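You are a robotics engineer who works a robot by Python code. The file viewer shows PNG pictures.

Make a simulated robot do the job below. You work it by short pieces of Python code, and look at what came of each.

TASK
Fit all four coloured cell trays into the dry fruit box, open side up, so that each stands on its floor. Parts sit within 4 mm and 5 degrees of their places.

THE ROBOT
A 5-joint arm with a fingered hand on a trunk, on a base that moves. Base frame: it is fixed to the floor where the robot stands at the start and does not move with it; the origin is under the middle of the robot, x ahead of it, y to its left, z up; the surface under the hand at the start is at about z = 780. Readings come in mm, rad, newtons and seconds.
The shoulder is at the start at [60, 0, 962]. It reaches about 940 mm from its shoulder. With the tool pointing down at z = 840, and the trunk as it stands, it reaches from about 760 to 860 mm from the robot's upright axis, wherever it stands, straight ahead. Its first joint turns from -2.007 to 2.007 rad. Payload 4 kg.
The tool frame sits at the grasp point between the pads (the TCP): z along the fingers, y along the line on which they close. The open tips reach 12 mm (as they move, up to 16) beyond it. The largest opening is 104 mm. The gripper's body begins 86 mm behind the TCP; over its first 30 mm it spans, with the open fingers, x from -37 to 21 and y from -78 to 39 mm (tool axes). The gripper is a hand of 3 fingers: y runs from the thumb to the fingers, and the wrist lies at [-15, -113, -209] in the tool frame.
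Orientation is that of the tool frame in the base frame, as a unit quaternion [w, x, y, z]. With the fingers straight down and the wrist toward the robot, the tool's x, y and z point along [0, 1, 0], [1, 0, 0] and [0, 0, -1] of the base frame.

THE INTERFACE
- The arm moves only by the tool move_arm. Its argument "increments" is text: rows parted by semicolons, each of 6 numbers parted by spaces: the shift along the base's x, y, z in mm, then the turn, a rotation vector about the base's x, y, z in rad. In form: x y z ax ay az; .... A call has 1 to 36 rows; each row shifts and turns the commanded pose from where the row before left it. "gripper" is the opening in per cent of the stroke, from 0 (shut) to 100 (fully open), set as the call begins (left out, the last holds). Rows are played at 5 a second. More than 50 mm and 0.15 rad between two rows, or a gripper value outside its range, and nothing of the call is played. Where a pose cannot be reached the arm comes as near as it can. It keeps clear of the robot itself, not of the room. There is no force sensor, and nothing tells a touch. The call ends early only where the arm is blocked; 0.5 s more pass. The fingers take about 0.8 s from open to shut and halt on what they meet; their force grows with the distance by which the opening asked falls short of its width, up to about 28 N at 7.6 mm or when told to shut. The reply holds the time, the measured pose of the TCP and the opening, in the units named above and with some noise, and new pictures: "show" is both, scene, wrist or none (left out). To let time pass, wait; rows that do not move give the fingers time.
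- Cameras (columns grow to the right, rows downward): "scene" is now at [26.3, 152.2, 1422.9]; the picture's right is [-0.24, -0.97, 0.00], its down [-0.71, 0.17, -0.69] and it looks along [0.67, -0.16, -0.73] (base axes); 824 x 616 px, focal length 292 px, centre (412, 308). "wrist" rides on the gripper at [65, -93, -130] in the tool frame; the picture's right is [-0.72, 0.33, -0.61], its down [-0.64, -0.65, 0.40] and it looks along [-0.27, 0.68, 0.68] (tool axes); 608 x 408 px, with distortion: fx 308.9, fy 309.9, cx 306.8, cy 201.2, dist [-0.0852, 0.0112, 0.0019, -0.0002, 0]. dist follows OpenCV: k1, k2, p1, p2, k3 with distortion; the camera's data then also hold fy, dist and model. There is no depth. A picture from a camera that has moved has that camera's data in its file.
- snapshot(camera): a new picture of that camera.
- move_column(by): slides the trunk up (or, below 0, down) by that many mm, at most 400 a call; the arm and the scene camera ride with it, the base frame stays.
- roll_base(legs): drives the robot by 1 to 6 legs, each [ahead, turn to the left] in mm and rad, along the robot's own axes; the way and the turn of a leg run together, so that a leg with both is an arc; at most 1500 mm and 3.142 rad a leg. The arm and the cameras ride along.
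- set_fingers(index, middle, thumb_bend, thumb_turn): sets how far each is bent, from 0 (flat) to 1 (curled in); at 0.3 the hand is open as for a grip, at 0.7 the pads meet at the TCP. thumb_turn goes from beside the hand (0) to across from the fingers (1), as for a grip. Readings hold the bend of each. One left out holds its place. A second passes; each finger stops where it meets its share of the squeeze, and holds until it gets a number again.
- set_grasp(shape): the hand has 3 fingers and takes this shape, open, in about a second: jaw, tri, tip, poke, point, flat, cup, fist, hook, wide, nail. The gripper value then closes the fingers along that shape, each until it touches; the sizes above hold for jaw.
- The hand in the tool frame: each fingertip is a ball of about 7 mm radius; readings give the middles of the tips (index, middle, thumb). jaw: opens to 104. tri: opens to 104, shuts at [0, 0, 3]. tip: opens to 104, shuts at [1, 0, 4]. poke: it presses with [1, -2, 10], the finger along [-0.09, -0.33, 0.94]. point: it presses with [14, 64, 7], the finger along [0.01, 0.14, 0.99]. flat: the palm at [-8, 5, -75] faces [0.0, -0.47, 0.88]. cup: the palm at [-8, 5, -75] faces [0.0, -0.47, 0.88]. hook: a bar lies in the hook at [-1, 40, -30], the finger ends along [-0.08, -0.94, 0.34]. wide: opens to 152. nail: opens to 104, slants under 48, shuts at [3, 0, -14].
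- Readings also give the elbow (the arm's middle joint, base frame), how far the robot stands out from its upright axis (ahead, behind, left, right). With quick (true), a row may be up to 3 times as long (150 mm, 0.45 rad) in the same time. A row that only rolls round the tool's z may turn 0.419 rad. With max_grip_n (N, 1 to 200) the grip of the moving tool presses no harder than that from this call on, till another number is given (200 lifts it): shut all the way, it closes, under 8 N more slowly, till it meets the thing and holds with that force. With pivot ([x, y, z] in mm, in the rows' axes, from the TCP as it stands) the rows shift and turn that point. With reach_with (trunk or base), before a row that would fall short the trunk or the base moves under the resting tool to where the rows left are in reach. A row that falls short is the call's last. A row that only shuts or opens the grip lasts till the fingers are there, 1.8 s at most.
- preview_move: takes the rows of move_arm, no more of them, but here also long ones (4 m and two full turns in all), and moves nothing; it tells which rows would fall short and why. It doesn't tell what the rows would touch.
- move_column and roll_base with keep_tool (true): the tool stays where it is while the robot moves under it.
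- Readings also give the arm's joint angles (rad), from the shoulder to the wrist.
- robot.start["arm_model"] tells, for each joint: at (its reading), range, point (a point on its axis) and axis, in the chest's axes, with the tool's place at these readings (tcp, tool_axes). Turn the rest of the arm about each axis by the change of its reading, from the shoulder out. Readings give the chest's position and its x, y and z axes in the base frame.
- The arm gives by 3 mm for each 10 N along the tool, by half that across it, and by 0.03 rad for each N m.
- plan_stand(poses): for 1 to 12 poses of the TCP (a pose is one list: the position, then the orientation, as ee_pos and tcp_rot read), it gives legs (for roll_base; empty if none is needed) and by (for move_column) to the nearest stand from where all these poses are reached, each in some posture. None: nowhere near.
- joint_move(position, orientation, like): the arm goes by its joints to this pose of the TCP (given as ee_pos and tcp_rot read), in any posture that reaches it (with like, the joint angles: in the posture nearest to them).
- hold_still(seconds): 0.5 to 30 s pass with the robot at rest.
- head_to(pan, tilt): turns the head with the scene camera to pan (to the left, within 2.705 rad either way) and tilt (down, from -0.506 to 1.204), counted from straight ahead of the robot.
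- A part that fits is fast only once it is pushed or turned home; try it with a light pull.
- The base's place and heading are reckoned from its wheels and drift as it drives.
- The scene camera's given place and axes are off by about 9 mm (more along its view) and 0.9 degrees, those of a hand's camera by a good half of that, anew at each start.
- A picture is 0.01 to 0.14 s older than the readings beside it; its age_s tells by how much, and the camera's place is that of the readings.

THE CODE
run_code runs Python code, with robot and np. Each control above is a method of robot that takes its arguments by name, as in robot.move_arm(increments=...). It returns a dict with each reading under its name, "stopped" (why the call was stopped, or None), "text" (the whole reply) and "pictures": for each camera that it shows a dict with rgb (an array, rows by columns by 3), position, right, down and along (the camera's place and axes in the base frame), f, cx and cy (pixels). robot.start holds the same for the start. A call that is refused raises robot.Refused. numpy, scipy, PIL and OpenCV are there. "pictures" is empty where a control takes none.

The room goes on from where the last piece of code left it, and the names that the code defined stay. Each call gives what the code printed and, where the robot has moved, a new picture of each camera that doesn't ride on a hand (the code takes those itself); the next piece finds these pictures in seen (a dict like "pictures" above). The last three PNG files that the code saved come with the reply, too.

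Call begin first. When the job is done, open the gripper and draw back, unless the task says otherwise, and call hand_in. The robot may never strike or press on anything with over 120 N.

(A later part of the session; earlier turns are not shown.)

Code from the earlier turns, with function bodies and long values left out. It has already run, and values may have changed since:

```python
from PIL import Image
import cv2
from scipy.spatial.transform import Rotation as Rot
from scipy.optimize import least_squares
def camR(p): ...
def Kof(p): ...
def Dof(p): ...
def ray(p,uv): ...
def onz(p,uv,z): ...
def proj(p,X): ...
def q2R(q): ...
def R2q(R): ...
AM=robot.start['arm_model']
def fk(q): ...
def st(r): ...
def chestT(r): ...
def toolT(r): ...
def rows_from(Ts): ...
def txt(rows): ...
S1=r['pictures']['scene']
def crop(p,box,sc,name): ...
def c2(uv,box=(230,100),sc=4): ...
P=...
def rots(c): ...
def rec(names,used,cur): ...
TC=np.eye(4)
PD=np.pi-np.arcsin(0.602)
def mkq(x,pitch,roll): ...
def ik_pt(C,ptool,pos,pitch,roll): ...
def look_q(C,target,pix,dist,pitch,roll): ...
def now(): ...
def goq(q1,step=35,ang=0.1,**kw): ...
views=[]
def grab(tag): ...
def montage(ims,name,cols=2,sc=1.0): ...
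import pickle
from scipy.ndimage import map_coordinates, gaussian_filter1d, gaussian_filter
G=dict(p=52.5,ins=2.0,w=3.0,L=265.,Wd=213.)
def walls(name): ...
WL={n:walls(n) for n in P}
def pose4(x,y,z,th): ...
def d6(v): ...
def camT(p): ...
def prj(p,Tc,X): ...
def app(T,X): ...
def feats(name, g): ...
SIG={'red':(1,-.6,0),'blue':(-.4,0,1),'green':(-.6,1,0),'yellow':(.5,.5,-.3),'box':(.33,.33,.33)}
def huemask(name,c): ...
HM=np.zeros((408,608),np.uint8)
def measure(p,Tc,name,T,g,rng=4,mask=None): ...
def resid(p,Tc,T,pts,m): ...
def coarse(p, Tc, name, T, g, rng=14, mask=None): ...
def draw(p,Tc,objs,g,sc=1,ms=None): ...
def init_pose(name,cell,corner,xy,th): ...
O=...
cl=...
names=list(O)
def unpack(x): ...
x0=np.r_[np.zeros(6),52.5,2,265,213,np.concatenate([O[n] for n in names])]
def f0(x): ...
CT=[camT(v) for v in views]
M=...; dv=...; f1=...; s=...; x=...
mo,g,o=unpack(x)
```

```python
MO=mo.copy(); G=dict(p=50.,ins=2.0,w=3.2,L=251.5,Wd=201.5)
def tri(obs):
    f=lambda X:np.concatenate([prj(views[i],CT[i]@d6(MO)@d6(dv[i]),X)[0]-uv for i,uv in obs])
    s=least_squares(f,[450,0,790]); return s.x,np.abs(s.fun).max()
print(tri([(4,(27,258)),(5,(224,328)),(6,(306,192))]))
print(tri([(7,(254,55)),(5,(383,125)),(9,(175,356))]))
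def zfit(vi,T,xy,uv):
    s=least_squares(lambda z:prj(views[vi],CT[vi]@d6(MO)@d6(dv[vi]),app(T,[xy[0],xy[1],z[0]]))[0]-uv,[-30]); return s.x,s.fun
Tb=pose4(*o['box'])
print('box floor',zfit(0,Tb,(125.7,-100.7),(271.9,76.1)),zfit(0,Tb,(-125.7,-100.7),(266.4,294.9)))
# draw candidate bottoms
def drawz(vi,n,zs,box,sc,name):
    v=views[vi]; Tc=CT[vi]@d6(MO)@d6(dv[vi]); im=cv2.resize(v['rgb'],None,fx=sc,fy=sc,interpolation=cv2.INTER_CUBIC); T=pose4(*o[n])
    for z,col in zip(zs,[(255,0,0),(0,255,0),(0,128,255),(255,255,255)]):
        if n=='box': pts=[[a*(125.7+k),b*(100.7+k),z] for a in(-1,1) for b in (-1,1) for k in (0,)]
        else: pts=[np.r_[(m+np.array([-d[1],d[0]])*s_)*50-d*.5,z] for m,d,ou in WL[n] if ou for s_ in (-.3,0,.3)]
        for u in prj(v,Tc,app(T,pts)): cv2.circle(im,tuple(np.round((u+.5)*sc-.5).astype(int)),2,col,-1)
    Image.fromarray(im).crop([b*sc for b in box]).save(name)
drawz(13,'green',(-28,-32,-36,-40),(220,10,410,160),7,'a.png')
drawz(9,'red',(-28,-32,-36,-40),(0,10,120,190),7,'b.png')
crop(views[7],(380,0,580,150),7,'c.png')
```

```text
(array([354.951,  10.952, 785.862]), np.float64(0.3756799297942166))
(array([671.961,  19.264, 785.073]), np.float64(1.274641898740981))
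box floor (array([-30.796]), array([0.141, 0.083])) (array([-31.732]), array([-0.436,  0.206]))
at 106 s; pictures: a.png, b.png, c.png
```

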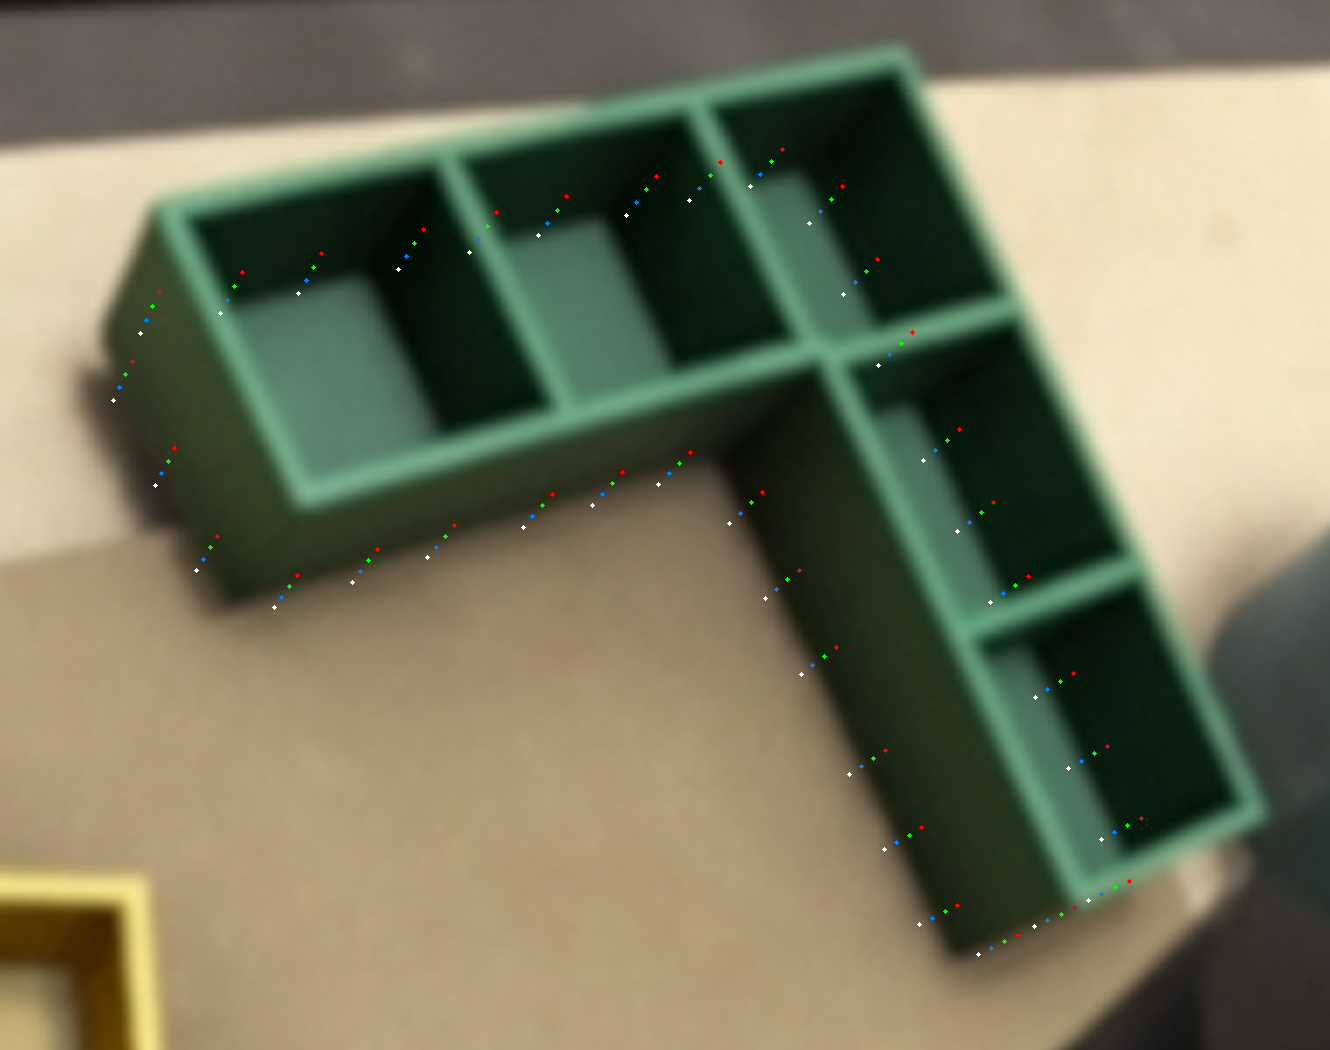

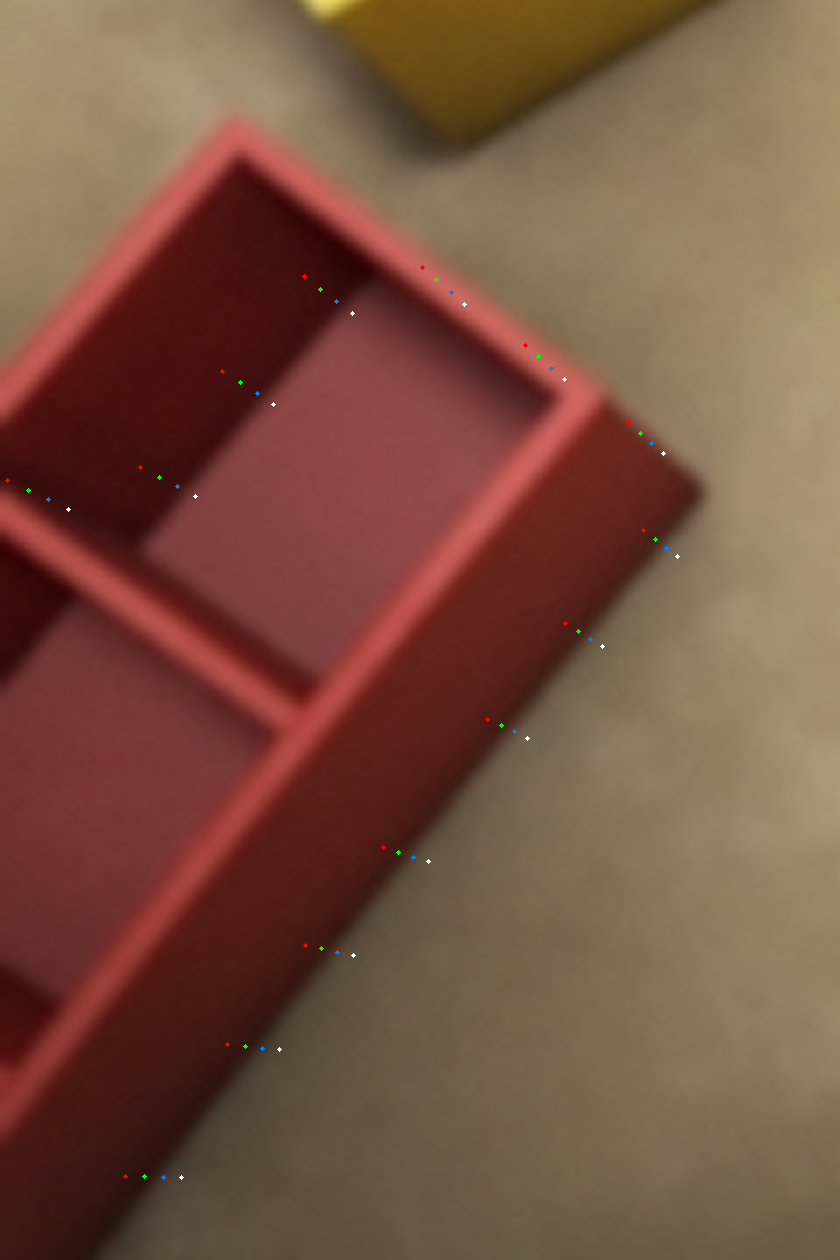

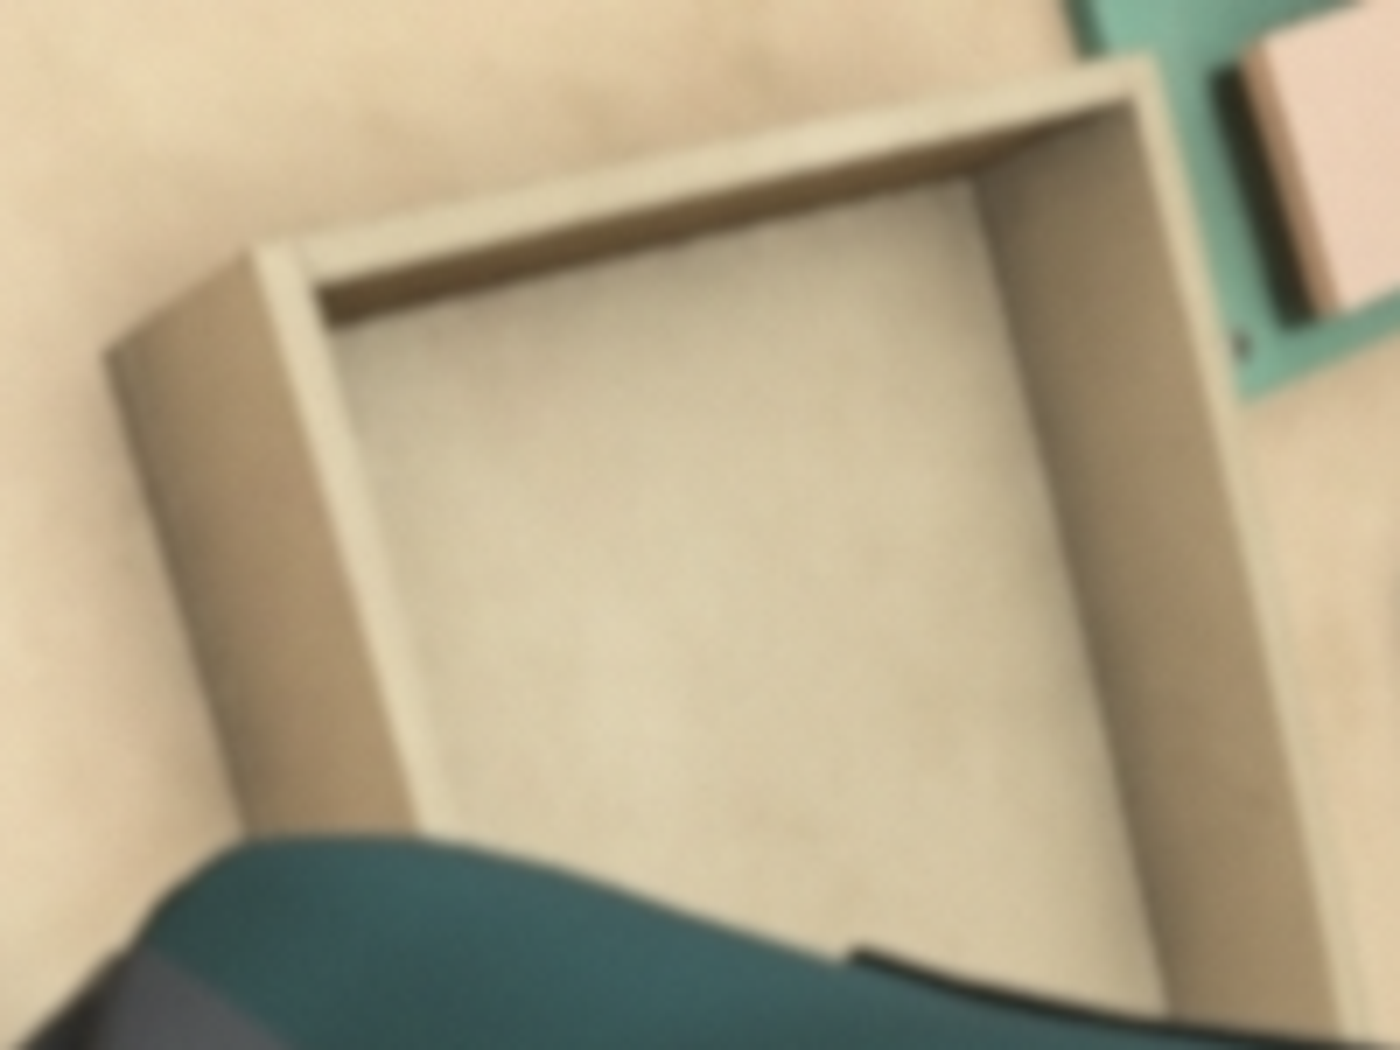

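```python
r=now(); C=chestT(r)
q,ok=ik_pt(C,np.zeros(3),np.array([450,100,1000.]),np.pi-.3,0); goq(q)
plan=[]
for pitch,roll,pix,d in [(PD+.15,0,(190,170),330),(PD+.1,.7,(180,200),330),(np.pi+.35,-.3,(160,200),300),(np.pi+.2,1.6,(160,200),300),(np.pi,-2.6,(160,200),270),(np.pi,-.2,(150,200),260)]:
    q,ok=look_q(C,(492,-245,820),pix,d,pitch,roll); T=C@fk(q); print(q,ok,T[:3,3],(T@TC)[:3,3])
    if ok and T[2,3]>890: plan.append(q)
k0=len(views)
for q in plan:
    r=goq(q); grab('box')
CT=[camT(v) for v in views]
montage([draw(views[i],CT[i]@d6(MO),{'box':pose4(*o['box'])},G) for i in range(k0,len(views))],'m.png',3)
```

```text
[0.722 0.237 0.    2.376 0.    0.033 0.   ] True [ 377.056 -258.297  971.168] [ 365.371 -161.376 1113.051]
[ 0.744  0.229  0.     2.566  0.    -0.2    0.7  ] False [ 360.91  -229.591  952.195] [ 360.164 -164.378 1111.593]
[ 0.671  1.498  0.     0.215  0.     1.778 -0.3  ] False [ 518.015 -357.99   927.451] [ 588.436 -333.222 1082.655]
[0.662 0.503 0.    1.894 0.    0.944 1.6  ] True [ 423.756 -238.765  971.234] [ 495.587 -301.587 1114.603]
[ 0.27   0.605  0.     1.874  0.     0.662 -2.6  ] True [ 528.253 -162.035  927.14 ] [ 478.635 -204.216 1086.576]
[ 0.691  0.876  0.     1.39   0.     0.876 -0.2  ] True [ 484.118 -340.427  916.218] [ 517.903 -284.729 1075.646]
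at 141 s; pictures: scene, m.png
```

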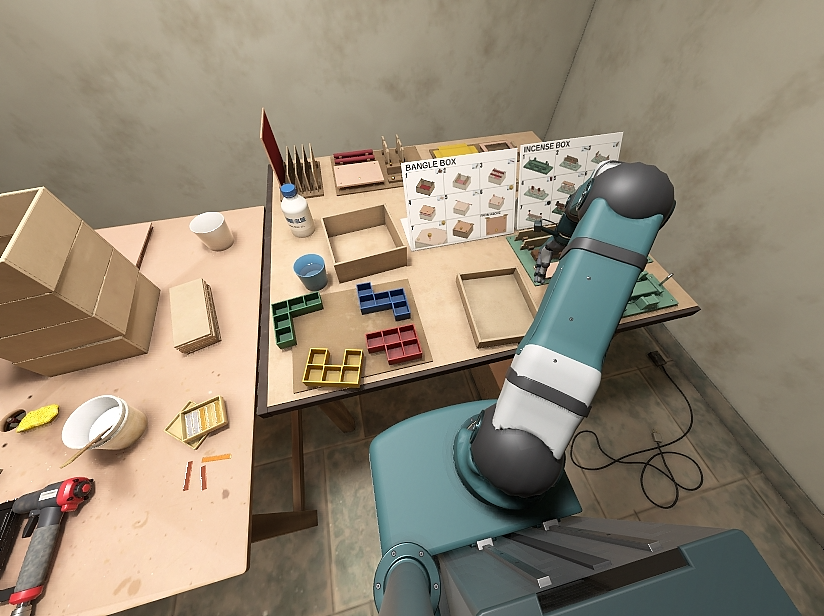

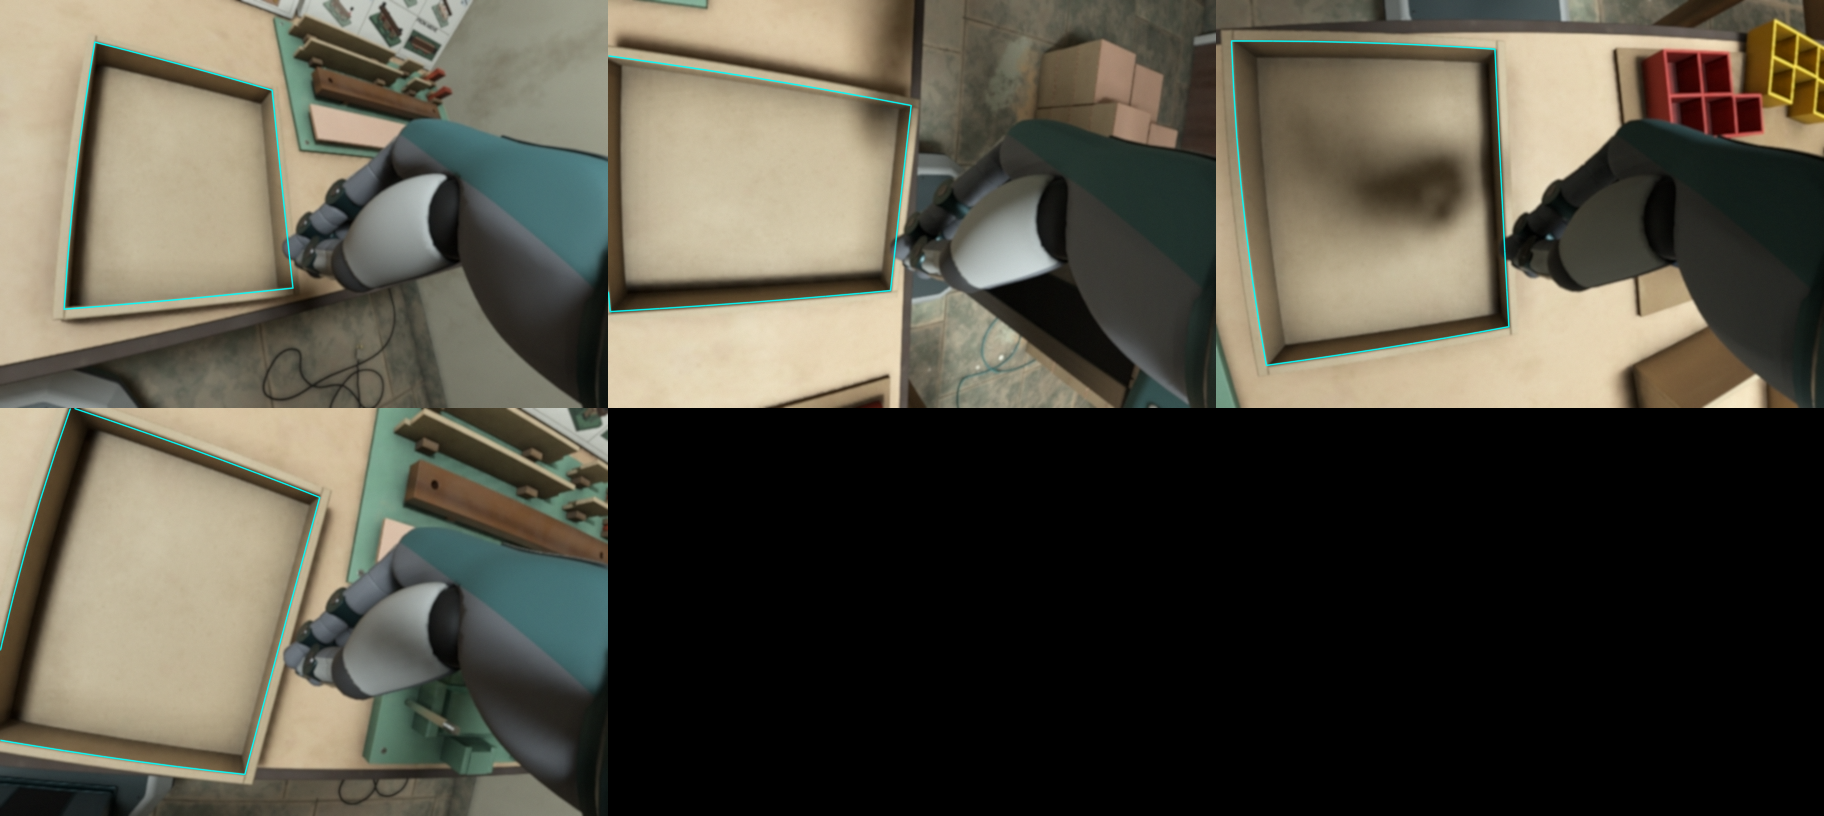

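```python
dv=np.r_[dv,np.zeros((len(views)-len(dv),6))]
for it in range(3):
    mo,g,o=unpack(x); M=[]
    for vi,v in enumerate(views):
        for n in names:
            m=measure(v,CT[vi]@d6(mo)@d6(dv[vi]),n,pose4(*o[n]),g,rng=[3.5,2.5,2][it],mask=HM)
            if len(m)>5: M.append((vi,n,m))
    s=least_squares(f1,np.r_[x,dv.ravel()],loss='soft_l1',x_scale='jac',max_nfev=15); x=s.x[:30]; dv=s.x[30:].reshape(-1,6)
    print(it,len(s.fun),np.std(s.fun)*.4,np.median(np.abs(s.fun))*.4); print(unpack(x))
cov=np.linalg.inv(s.jac.T@s.jac); print(np.sqrt(np.diag(cov))[:30])
mo,g,o=unpack(x); MO=mo.copy(); print(MO[3:]*1000)
print(dv[-4:]*[1,1,1,1000,1000,1000])
print([(vi,len(m)) for vi,n,m in M if n=='box'])
print('box floor',zfit(0,pose4(*o['box']),(g['L']/2,-g['Wd']/2),(271.9,76.1)),zfit(7,pose4(*o['box']),(g['L']/2,-g['Wd']/2),(380+972/7-.43,178/7-.43)),zfit(7,pose4(*o['box']),(g['L']/2+8,g['Wd']/2+8),(380+103/7-.43,355/7-.43)))
print('cable',onz(S1,[(571,440),(640,500),(700,490),(660,360)],0))
```

```text
0 1136 0.14225625473189088 0.06555658822308826
(array([-0.801,  3.281, -3.801,  0.001, -0.003,  0.007]), {'p': np.float64(49.94138954494024), 'ins': np.float64(2.0100454999900514), 'w': 3.2, 'L': np.float64(251.1347290918512), 'Wd': np.float64(201.28062055399994)}, {'box': array([ 492.559, -245.059,  822.677,   -0.057]), 'green': array([524.569, 326.891, 825.619,   0.141]), 'yellow': array([346.979, 247.971, 825.82 ,  -0.247]), 'red': array([391.324,  66.644, 825.702,   0.026]), 'blue': array([531.173,  70.327, 825.818,   0.026])})
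1 1135 0.14237308292508077 0.06576243947053173
(array([-0.8  ,  3.281, -3.807,  0.001, -0.003,  0.007]), {'p': np.float64(49.94162550185856), 'ins': np.float64(2.010158740737419), 'w': 3.2, 'L': np.float64(251.13464813188904), 'Wd': np.float64(201.28040582866973)}, {'box': array([ 492.561, -245.057,  822.683,   -0.057]), 'green': array([524.568, 326.892, 825.625,   0.141]), 'yellow': array([346.978, 247.971, 825.826,  -0.247]), 'red': array([391.321,  66.644, 825.709,   0.026]), 'blue': array([531.171,  70.327, 825.824,   0.026])})
2 1135 0.14237540317916655 0.06572318266656621
(array([-0.8  ,  3.281, -3.806,  0.001, -0.003,  0.007]), {'p': np.float64(49.94161775446379), 'ins': np.float64(2.0101579619322716), 'w': 3.2, 'L': np.float64(251.13460519086334), 'Wd': np.float64(201.28037268383983)}, {'box': array([ 492.561, -245.057,  822.683,   -0.057]), 'green': array([524.568, 326.892, 825.625,   0.141]), 'yellow': array([346.978, 247.971, 825.826,  -0.247]), 'red': array([391.321,  66.644, 825.709,   0.026]), 'blue': array([531.171,  70.327, 825.824,   0.026])})
[0.535 0.261 1.317 0.001 0.001 0.001 0.058 0.027 0.443 0.364 0.313 0.333 1.388 0.001 0.361 0.337 1.433 0.001 0.32  0.275 1.439 0.001 0.257 0.254
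 1.423 0.001 0.261 0.264 1.431 0.001]
[ 0.555 -2.938  7.019]
[[ 0.136  0.041 -0.719  0.062  0.304 -0.16 ]
 [-0.49  -0.263  0.365  0.935  0.059  0.829]
 [-0.772  0.107  0.234  1.086 -0.786 -0.384]
 [-0.746  0.216  2.033 -1.514 -0.768 -0.196]]
[(0, 40), (1, 35), (2, 34), (3, 32), (6, 13), (7, 17), (15, 27), (16, 27), (17, 38), (18, 33)]
box floor (array([-30.896]), array([0.178, 0.104])) (array([-33.945]), array([-0.1  , -0.206])) (array([-41.209]), array([-0.445, -0.631]))
cable [[   89.276  -679.034     0.   ]
 [ -207.691  -866.194     0.   ]
 [ -228.175 -1164.568     0.   ]
 [  384.486 -1401.293     0.   ]]
at 141 s; pictures: none, as the robot has not moved
```

```python
G=dict(p=50.,ins=2.0,w=3.2,L=251.4,Wd=201.5)
OB={n:pose4(*o[n]) for n in names}
for n in names: OB[n][2,3]=825.5 if n!='box' else 822.4
TM=d6(MO); TCC=TC@TM
def yaw(T): return np.arctan2(T[1,0],T[0,0])
def show(T): return np.r_[T[:3,3],np.degrees(Rot.from_matrix(T[:3,:3]).as_euler('xyz'))]
def locate(v,objs,rngs=(6,3,2),mask=HM,co=True):
    Tc=camT(v)@TM; c0=np.mean([OB[n][:3,3] for n in objs],0); z=np.zeros(9)
    def DD(z):
        A=pose4(c0[0],c0[1],0,0); return A@pose4(z[0],z[1],0,z[2])@np.linalg.inv(A)
    if co:
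        n=objs[0]; sh=coarse(v,Tc,n,OB[n],G,rng=16); pts=feats(n,G)[0]; u=prj(v,Tc,app(OB[n],pts)); ok=(u[:,0]>0)&(u[:,0]<400)&(u[:,1]>0)&(u[:,1]<408)
        z[:3]=least_squares(lambda a:np.r_[(prj(v,Tc,app(DD(a)@OB[n],pts))-u-sh)[ok].ravel(),a[2]*300],np.zeros(3)).x
    for rg in rngs:
        ms={n:measure(v,Tc@d6(z[3:]),n,DD(z)@OB[n],G,rng=rg,mask=mask) for n in objs}; F={n:feats(n,G)[0] for n in objs}
        f=lambda z:np.concatenate([resid(v,Tc@d6(z[3:]),DD(z)@OB[n],F[n],ms[n])/.3 for n in objs]+[z[3:6]/.5,z[6:]/.002,z[:2]/50,[z[2]/.1]])
        s=least_squares(f,z,loss='soft_l1',x_scale='jac'); z=s.x
    print('locate',{n:len(m) for n,m in ms.items()},'shift',z[:2],'deg',np.degrees(z[2]).round(2),'cam',z[3:]*[1,1,1,1e3,1e3,1e3],'res',(np.median(np.abs(s.fun))*.3).round(2))
    return DD(z),Tc@d6(z[3:])
def ik_w(C,Td,ref=np.zeros(3),q0=None):
    pd=app(Td,ref)[0]
    def f(x):
        T=C@fk([x[0],x[1],0,x[2],0,x[3],x[4]]); e=Rot.from_matrix(T[:3,:3]@Td[:3,:3].T).as_rotvec()
        return np.r_[app(T,ref)[0]-pd,e[:2]*10,e[2]*1000]
    if q0 is None:
        l=np.linalg.inv(C)@np.r_[pd,1]; x0=[-np.arctan2(l[1],l[0]-60),.5,1.8,.3,0]
    else: x0=np.array(q0)[[0,1,3,5,6]]
    s=least_squares(f,x0,xtol=1e-12,ftol=1e-12); x=s.x; q=np.array([x[0],x[1],0,x[2],0,x[3],x[4]])
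    ok=np.abs(s.fun[:3]).max()<.1 and all(a-1e-6<=v<=b+1e-6 for v,(a,b) in zip(q,AM['range']))
    return q,ok,np.degrees(s.fun[3:5]/10)
r=now(); C=chestT(r)
q,ok=ik_pt(C,np.zeros(3),np.array([380,-280,1060.]),PD+.3,0); print(q,ok); r=goq(q)
r=robot.roll_base(legs=[[0,np.radians(80)],[35,0]]); print(r['text'])
```

```text
[0.755 0.133 0.    2.136 0.    0.527 0.   ] True
time: 150.9
ee_pos: [360.1, 345.4, 1059.6]
tcp_rot: [-0.069, 0.458, 0.877, -0.132]
finger_gap: 0.2
shape: jaw
bend: [0.71, 0.71, 0.7, 1.0]
fingertips: [[6.1, 2.5, 4.8], [-10.5, 2.8, 2.6], [-1.6, 2.0, 1.6]]
joint angles: [0.756, 0.133, 0.0, 2.138, 0.0, 0.525, -0.005]
elbow: [85.0, 139.3, 1492.4]
trunk travel left (down, up): [-674.0, 316.0]
robot x, y, heading: [4.8, 34.8, 1.363]
stands out: [438.0, 286.0, 326.0, 340.0]
chest position: [7.0, 34.3, 1160.6]
chest axes: [[0.2112, 0.9774, 0.0005], [-0.9774, 0.2112, 0.0], [-0.0001, -0.0005, 1.0]]
head pan, tilt: [-0.202, 1.0]
at 151 s; pictures: scene
```

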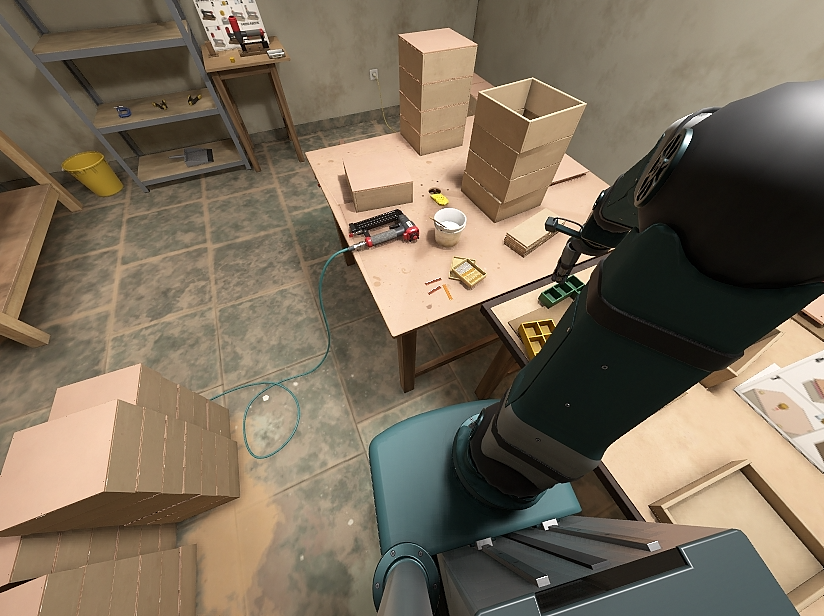

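```python
def graspT(xy,psi,beta=0,depth=14):
    # tool pose in the tray frame; psi = closing line (thumb -> fingers), beta = lean about it
    y=np.array([np.cos(psi),np.sin(psi),0]); z=np.array([0,0,-1.]); R=np.c_[np.cross(y,z),y,z]
    R=R@Rot.from_rotvec([0,beta,0]).as_matrix()
    T=np.eye(4); T[:3,:3]=R; T[:3,3]=np.array([xy[0],xy[1],-depth])-R@np.array([-1.2,0,3.5]); return T
def up(T,dz): 
    T=T.copy(); T[2,3]+=dz; return T
def best_beta(C,To,xy,psi,depth=14):
    f=lambda b:ik_w(C,To@graspT(xy,psi,b[0],depth))[2]
    return least_squares(f,[0.],diff_step=None,x_scale=.1,jac='3-point').x[0]
def goT(Td,step=30,ref=np.zeros(3),**kw):
    r=now(); C=chestT(r); q0=np.array(r['joint angles']); q1,ok,tilt=ik_w(C,Td,ref,q0)
    assert ok,q1
    return goq(q1,step=step,**kw)
robot.head_to(pan=-1.3,tilt=1.0)
r=now(); C=chestT(r)
b=best_beta(C,OB['red'],(49,45),0); GR=graspT((49,45),0,b); print(np.degrees(b),ik_w(C,OB['red']@GR))
r=goT(up(OB['red']@GR,150),gripper=68); r=goT(up(OB['red']@GR,70)); st(r)
v=grab('pre'); D,Tc=locate(v,['red','blue','yellow'])
Image.fromarray(draw(v,Tc,{n:D@T for n,T in OB.items()},G,2)).save('a.png')
```

```text
-0.5024968973459992 (array([ 1.343,  0.769,  0.   ,  2.355,  0.   , -0.629, -0.015]), True, array([ 0., -0.]))
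{'time': 161.1, 'stopped': None, 'ee_pos': [439.4, 113.8, 884.5], 'tcp_rot': [0.003, 0.698, 0.716, -0.004], 'finger_gap': 71.5, 'joint angles': [1.344, 0.527, 0.0, 2.426, 0.0, -0.456, -0.014], 'robot x, y, heading': [4.8, 34.8, 1.363], 'chest position': [6.9, 34.7, 1160.6]}
locate {'red': 20, 'blue': 17, 'yellow': 10} shift [  2.019 -12.019] deg -1.41 cam [-0.273  0.164  0.307 -2.439 -0.783 -1.137] res 0.1
at 162 s; pictures: scene, a.png
```

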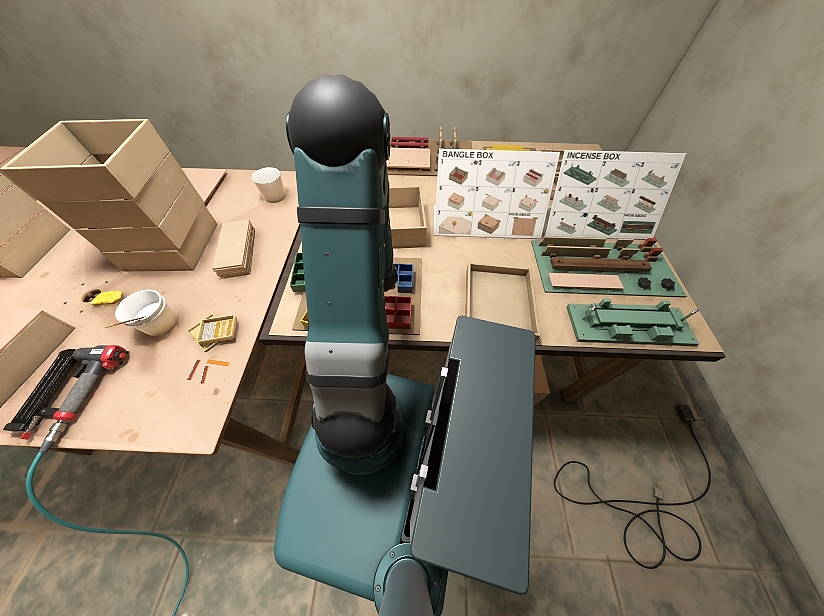

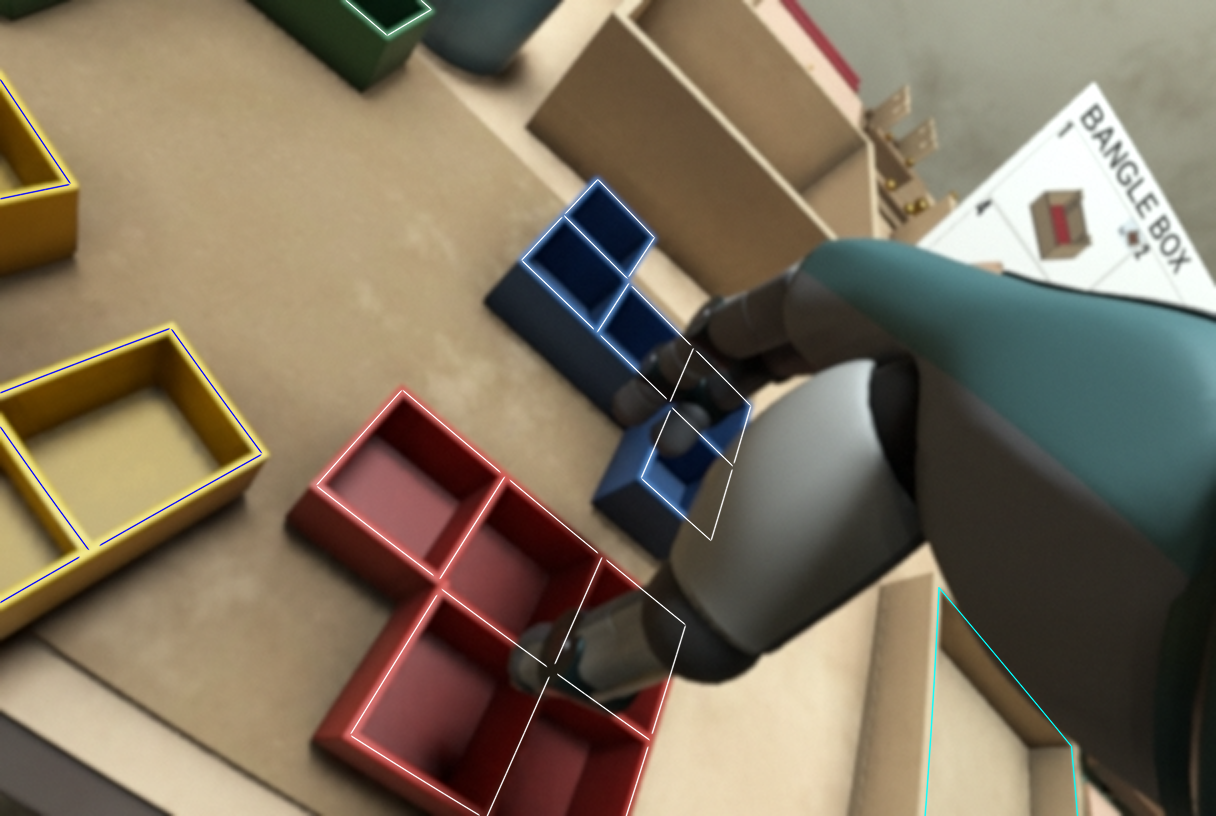

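```python
def apply(D):
    for n in OB: OB[n]=D@OB[n]
apply(D)
HM2=np.zeros((408,608),np.uint8)
cv2.fillPoly(HM2,[np.array([(292,215),(305,185),(345,145),(385,130),(402,113),(608,140),(608,408),(480,408),(450,290),(380,345),(320,360),(250,350),(250,300),(300,285),(328,265),(330,240),(305,240)])],1)
r=now(); C=chestT(r)
b=best_beta(C,OB['red'],(49,45),0); GR=graspT((49,45),0,b); print(np.degrees(b),ik_w(C,OB['red']@GR))
r=goT(up(OB['red']@GR,35))
v=grab('pre'); D,Tc=locate(v,['red','blue','yellow'],mask=HM2,co=False); apply(D)
print('tool in tray',show(np.linalg.inv(OB['red'])@Tc@np.linalg.inv(TCC)),show(GR))
im1=draw(v,Tc,OB,G,1.5)
r=goT(up(OB['red']@GR,0),step=10)
v=grab('pre'); D,Tc=locate(v,['red','blue','yellow'],mask=HM2,co=False); st(v['r'])
print('tool in tray',show(np.linalg.inv(D@OB['red'])@Tc@np.linalg.inv(TCC)),show(GR))
montage([im1,draw(v,Tc,{n:D@T for n,T in OB.items()},G,1.5)],'m.png')
```

```text
-0.6946338270584812 (array([ 1.372,  0.77 ,  0.   ,  2.352,  0.   , -0.626, -0.02 ]), True, array([0., 0.]))
locate {'red': 16, 'blue': 16, 'yellow': 5} shift [-0.085 -0.148] deg -0.02 cam [-0.017  0.011  0.019 -2.218 -0.23  -1.542] res 0.1
tool in tray [  48.229   46.287   24.168 -179.796    0.757   89.915] [ 49.     46.242 -10.515 180.      0.695  90.   ]
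locate {'red': 14, 'blue': 17, 'yellow': 5} shift [1.    1.177] deg 0.06 cam [-0.355  0.202  0.415 -0.404  0.806 -0.869] res 0.11
{'time': 167.1, 'stopped': None, 'ee_pos': [442.7, 102.4, 812.2], 'tcp_rot': [0.002, 0.705, 0.709, -0.006], 'finger_gap': 71.5, 'joint angles': [1.37, 0.773, 0.0, 2.349, 0.0, -0.623, -0.021], 'robot x, y, heading': [4.8, 34.8, 1.363], 'chest position': [7.2, 34.7, 1160.6]}
tool in tray [  49.155   47.095  -11.801 -179.797    0.647   89.944] [ 49.     46.242 -10.515 180.      0.695  90.   ]
at 167 s; pictures: scene, m.png
```

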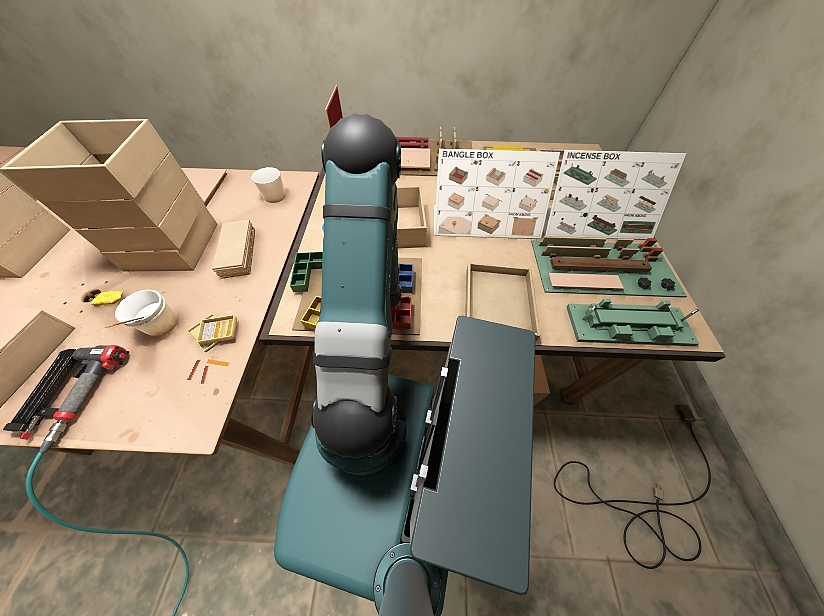

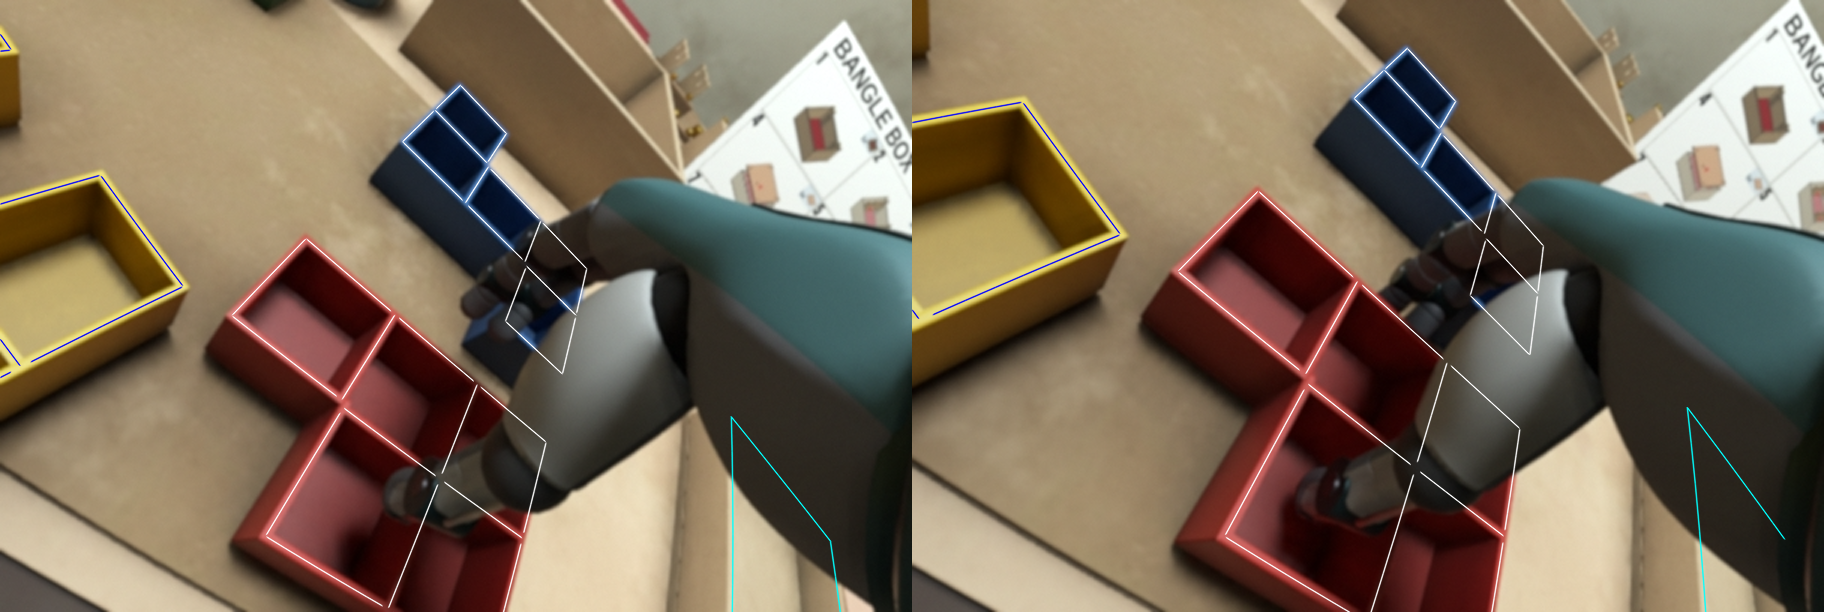

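```python
def fit6(v,name,Tco,rngs=(6,3,2),mask=None,co=False):
    # pose of an object in the camera frame
    mask=HM2 if mask is None else mask
    I=np.eye(4); F=feats(name,G)[0]; c=F.mean(0); A=pose4(*c,0); Ai=np.linalg.inv(A); z=np.zeros(6)
    if co:
        sh=coarse(v,I,name,Tco,G,rng=14); u=prj(v,I,app(Tco,F)); ok=(u[:,0]>0)&(u[:,0]<400)&(u[:,1]>0)&(u[:,1]<408)
        z=least_squares(lambda z:np.r_[(prj(v,I,app(Tco@A@d6(z)@Ai,F))-u-sh)[ok].ravel(),z[:3]/3,z[3:]/.03],z).x
    for rg in rngs:
        m=measure(v,I,name,Tco@A@d6(z)@Ai,G,rng=rg,mask=mask)
        s=least_squares(lambda z:np.r_[resid(v,I,Tco@A@d6(z)@Ai,F,m)/.25,z[:3]/10,z[3:]/.1],z,loss='soft_l1',x_scale='jac'); z=s.x
    sd=np.sqrt(np.diag(np.linalg.inv(s.jac.T@s.jac)))
    print('fit6',name,len(m),'res',(np.sqrt(np.mean(s.fun[:-6]**2))*.25).round(2),'move',np.r_[z[:3],np.degrees(z[3:])].round(2),'sd',np.r_[sd[:3],np.degrees(sd[3:])].round(2))
    return Tco@A@d6(z)@Ai
inv=np.linalg.inv
Tco=inv(Tc)@D@OB['red']; Tco=fit6(v,'red',Tco)
r=robot.move_arm(increments='0 0 0 0 0 0',gripper=0,max_grip_n=16); print(r['finger_gap'],r['bend'],r['fingertips'])
v=grab('closed'); Tco=fit6(v,'red',Tco); im1=draw(v,np.eye(4),{'red':Tco},G,1.5)
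print('tray in world',show(camT(v)@TM@Tco))
r=robot.move_arm(increments='0 0 5 0 0 0;0 0 10 0 0 0;0 0 15 0 0 0')
v=grab('lift'); Tco=fit6(v,'red',Tco); print('tray in world',show(camT(v)@TM@Tco)); print(v['r']['finger_gap'],v['r']['fingertips'])
montage([im1,draw(v,np.eye(4),{'red':Tco},G,1.5)],'m.png')
```

```text
fit6 red 14 res 0.07 move [ 0.06 -0.12 -0.26  0.12  0.   -0.02] sd [0.11 0.06 0.13 0.12 0.23 0.1 ]
46.1 [0.53, 0.53, 0.51, 1.0] [[5.9, 29.6, 4.7], [-11.3, 29.5, 4.0], [1.1, -32.1, 2.7]]
fit6 red 13 res 0.07 move [-1.41  0.13  0.37  0.02 -0.15  0.34] sd [0.14 0.06 0.13 0.13 0.25 0.11]
tray in world [391.614  56.404 825.671   0.212  -0.132   0.458]
fit6 red 14 res 0.08 move [-0.04 -0.38 -0.19  0.61 -0.32  0.28] sd [0.11 0.06 0.14 0.11 0.2  0.08]
tray in world [392.046  55.012 854.945   0.819  -0.55    0.766]
44.9 [[5.9, 27.6, 3.5], [-10.5, 29.5, 3.6], [1.1, -32.1, 2.7]]
at 171 s; pictures: scene, m.png
```

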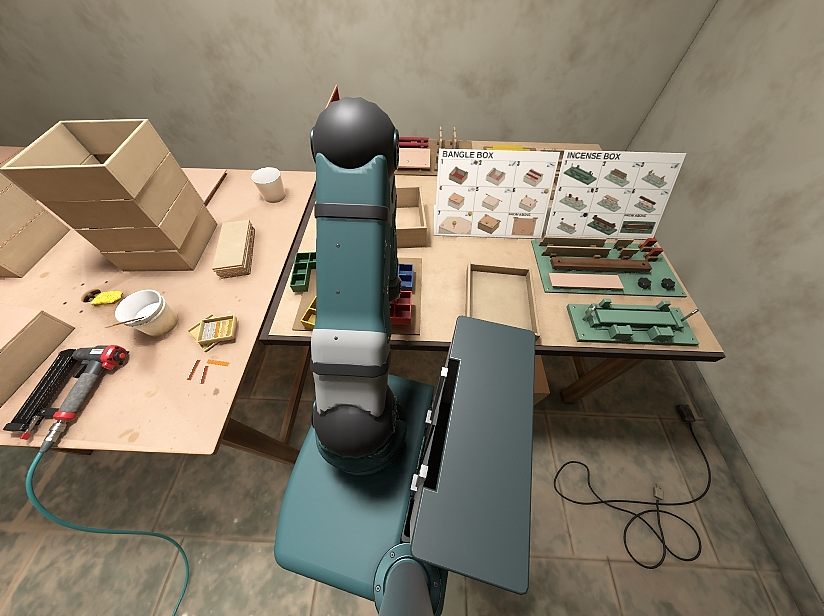

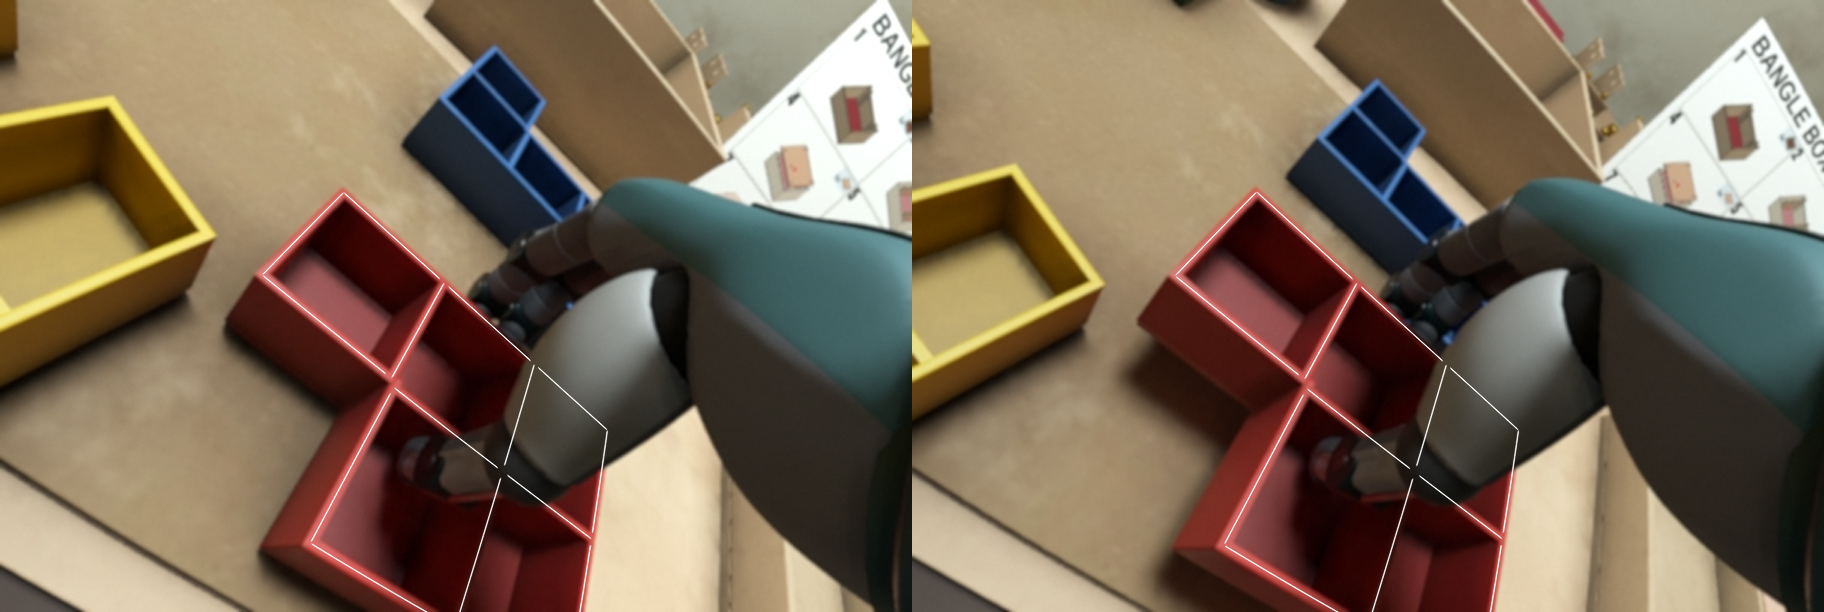

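```python
def cellT(i,j,rot): return pose4((i-2)*50,(j-1.5)*50,0,rot)
DZ=6.0   # tray top above the box rim when seated (estimate)
SLOT={'red':cellT(0,0,0),'blue':cellT(2,1,0),'green':cellT(2,2,-np.pi/2),'yellow':cellT(0,3,-np.pi/2)}
def slotT(n,h=0): return up(OB['box']@SLOT[n],DZ+h)
def drive_for(Td,C):
    h=C[:3,0].copy(); h[2]=0
    def f(d):
        C2=C.copy(); C2[:3,3]+=h*d[0]; return ik_w(C2,Td)[2]
    best=min((np.linalg.norm(f([d])),d) for d in range(-600,601,100))[1]
    s=least_squares(f,[best+.1],x_scale=100,diff_step=None,jac='3-point'); C2=C.copy(); C2[:3,3]+=h*s.x[0]
    return s.x[0],ik_w(C2,Td),C2[:3,3]
r=robot.move_arm(increments='0 0 25 0 0 0;0 0 25 0 0 0;0 0 25 0 0 0')
H=TCC@Tco   # tray in tool
C=chestT(r); d,sol,cp=drive_for(slotT('red',40)@inv(H),C); print(d,sol,cp)
r=robot.roll_base(legs=[[d,0]]); st(r)
v=grab('moved'); Tco=fit6(v,'red',Tco)
Image.fromarray(draw(v,camT(v)@TM,{'box':OB['box'],'red':camT(v)@TM@Tco},G,2)).save('a.png')
```

```text
-335.940687521578 (array([ 1.484,  0.689,  0.   ,  2.18 ,  0.   , -0.362, -0.041]), True, array([-0., -0.])) [ -63.651 -293.548 1160.6  ]
{'time': 174.1, 'stopped': None, 'ee_pos': [369.7, -223.7, 920.8], 'tcp_rot': [0.004, 0.704, 0.71, -0.004], 'finger_gap': 44.0, 'joint angles': [1.368, 0.403, 0.0, 2.436, 0.0, -0.342, -0.019], 'robot x, y, heading': [-67.4, -295.8, 1.359], 'chest position': [-63.8, -293.2, 1160.9]}
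fit6 red 15 res 0.11 move [-0.22 -0.   -0.1   0.79  0.75 -0.61] sd [0.11 0.07 0.15 0.12 0.2  0.1 ]
at 175 s; pictures: scene, a.png
```

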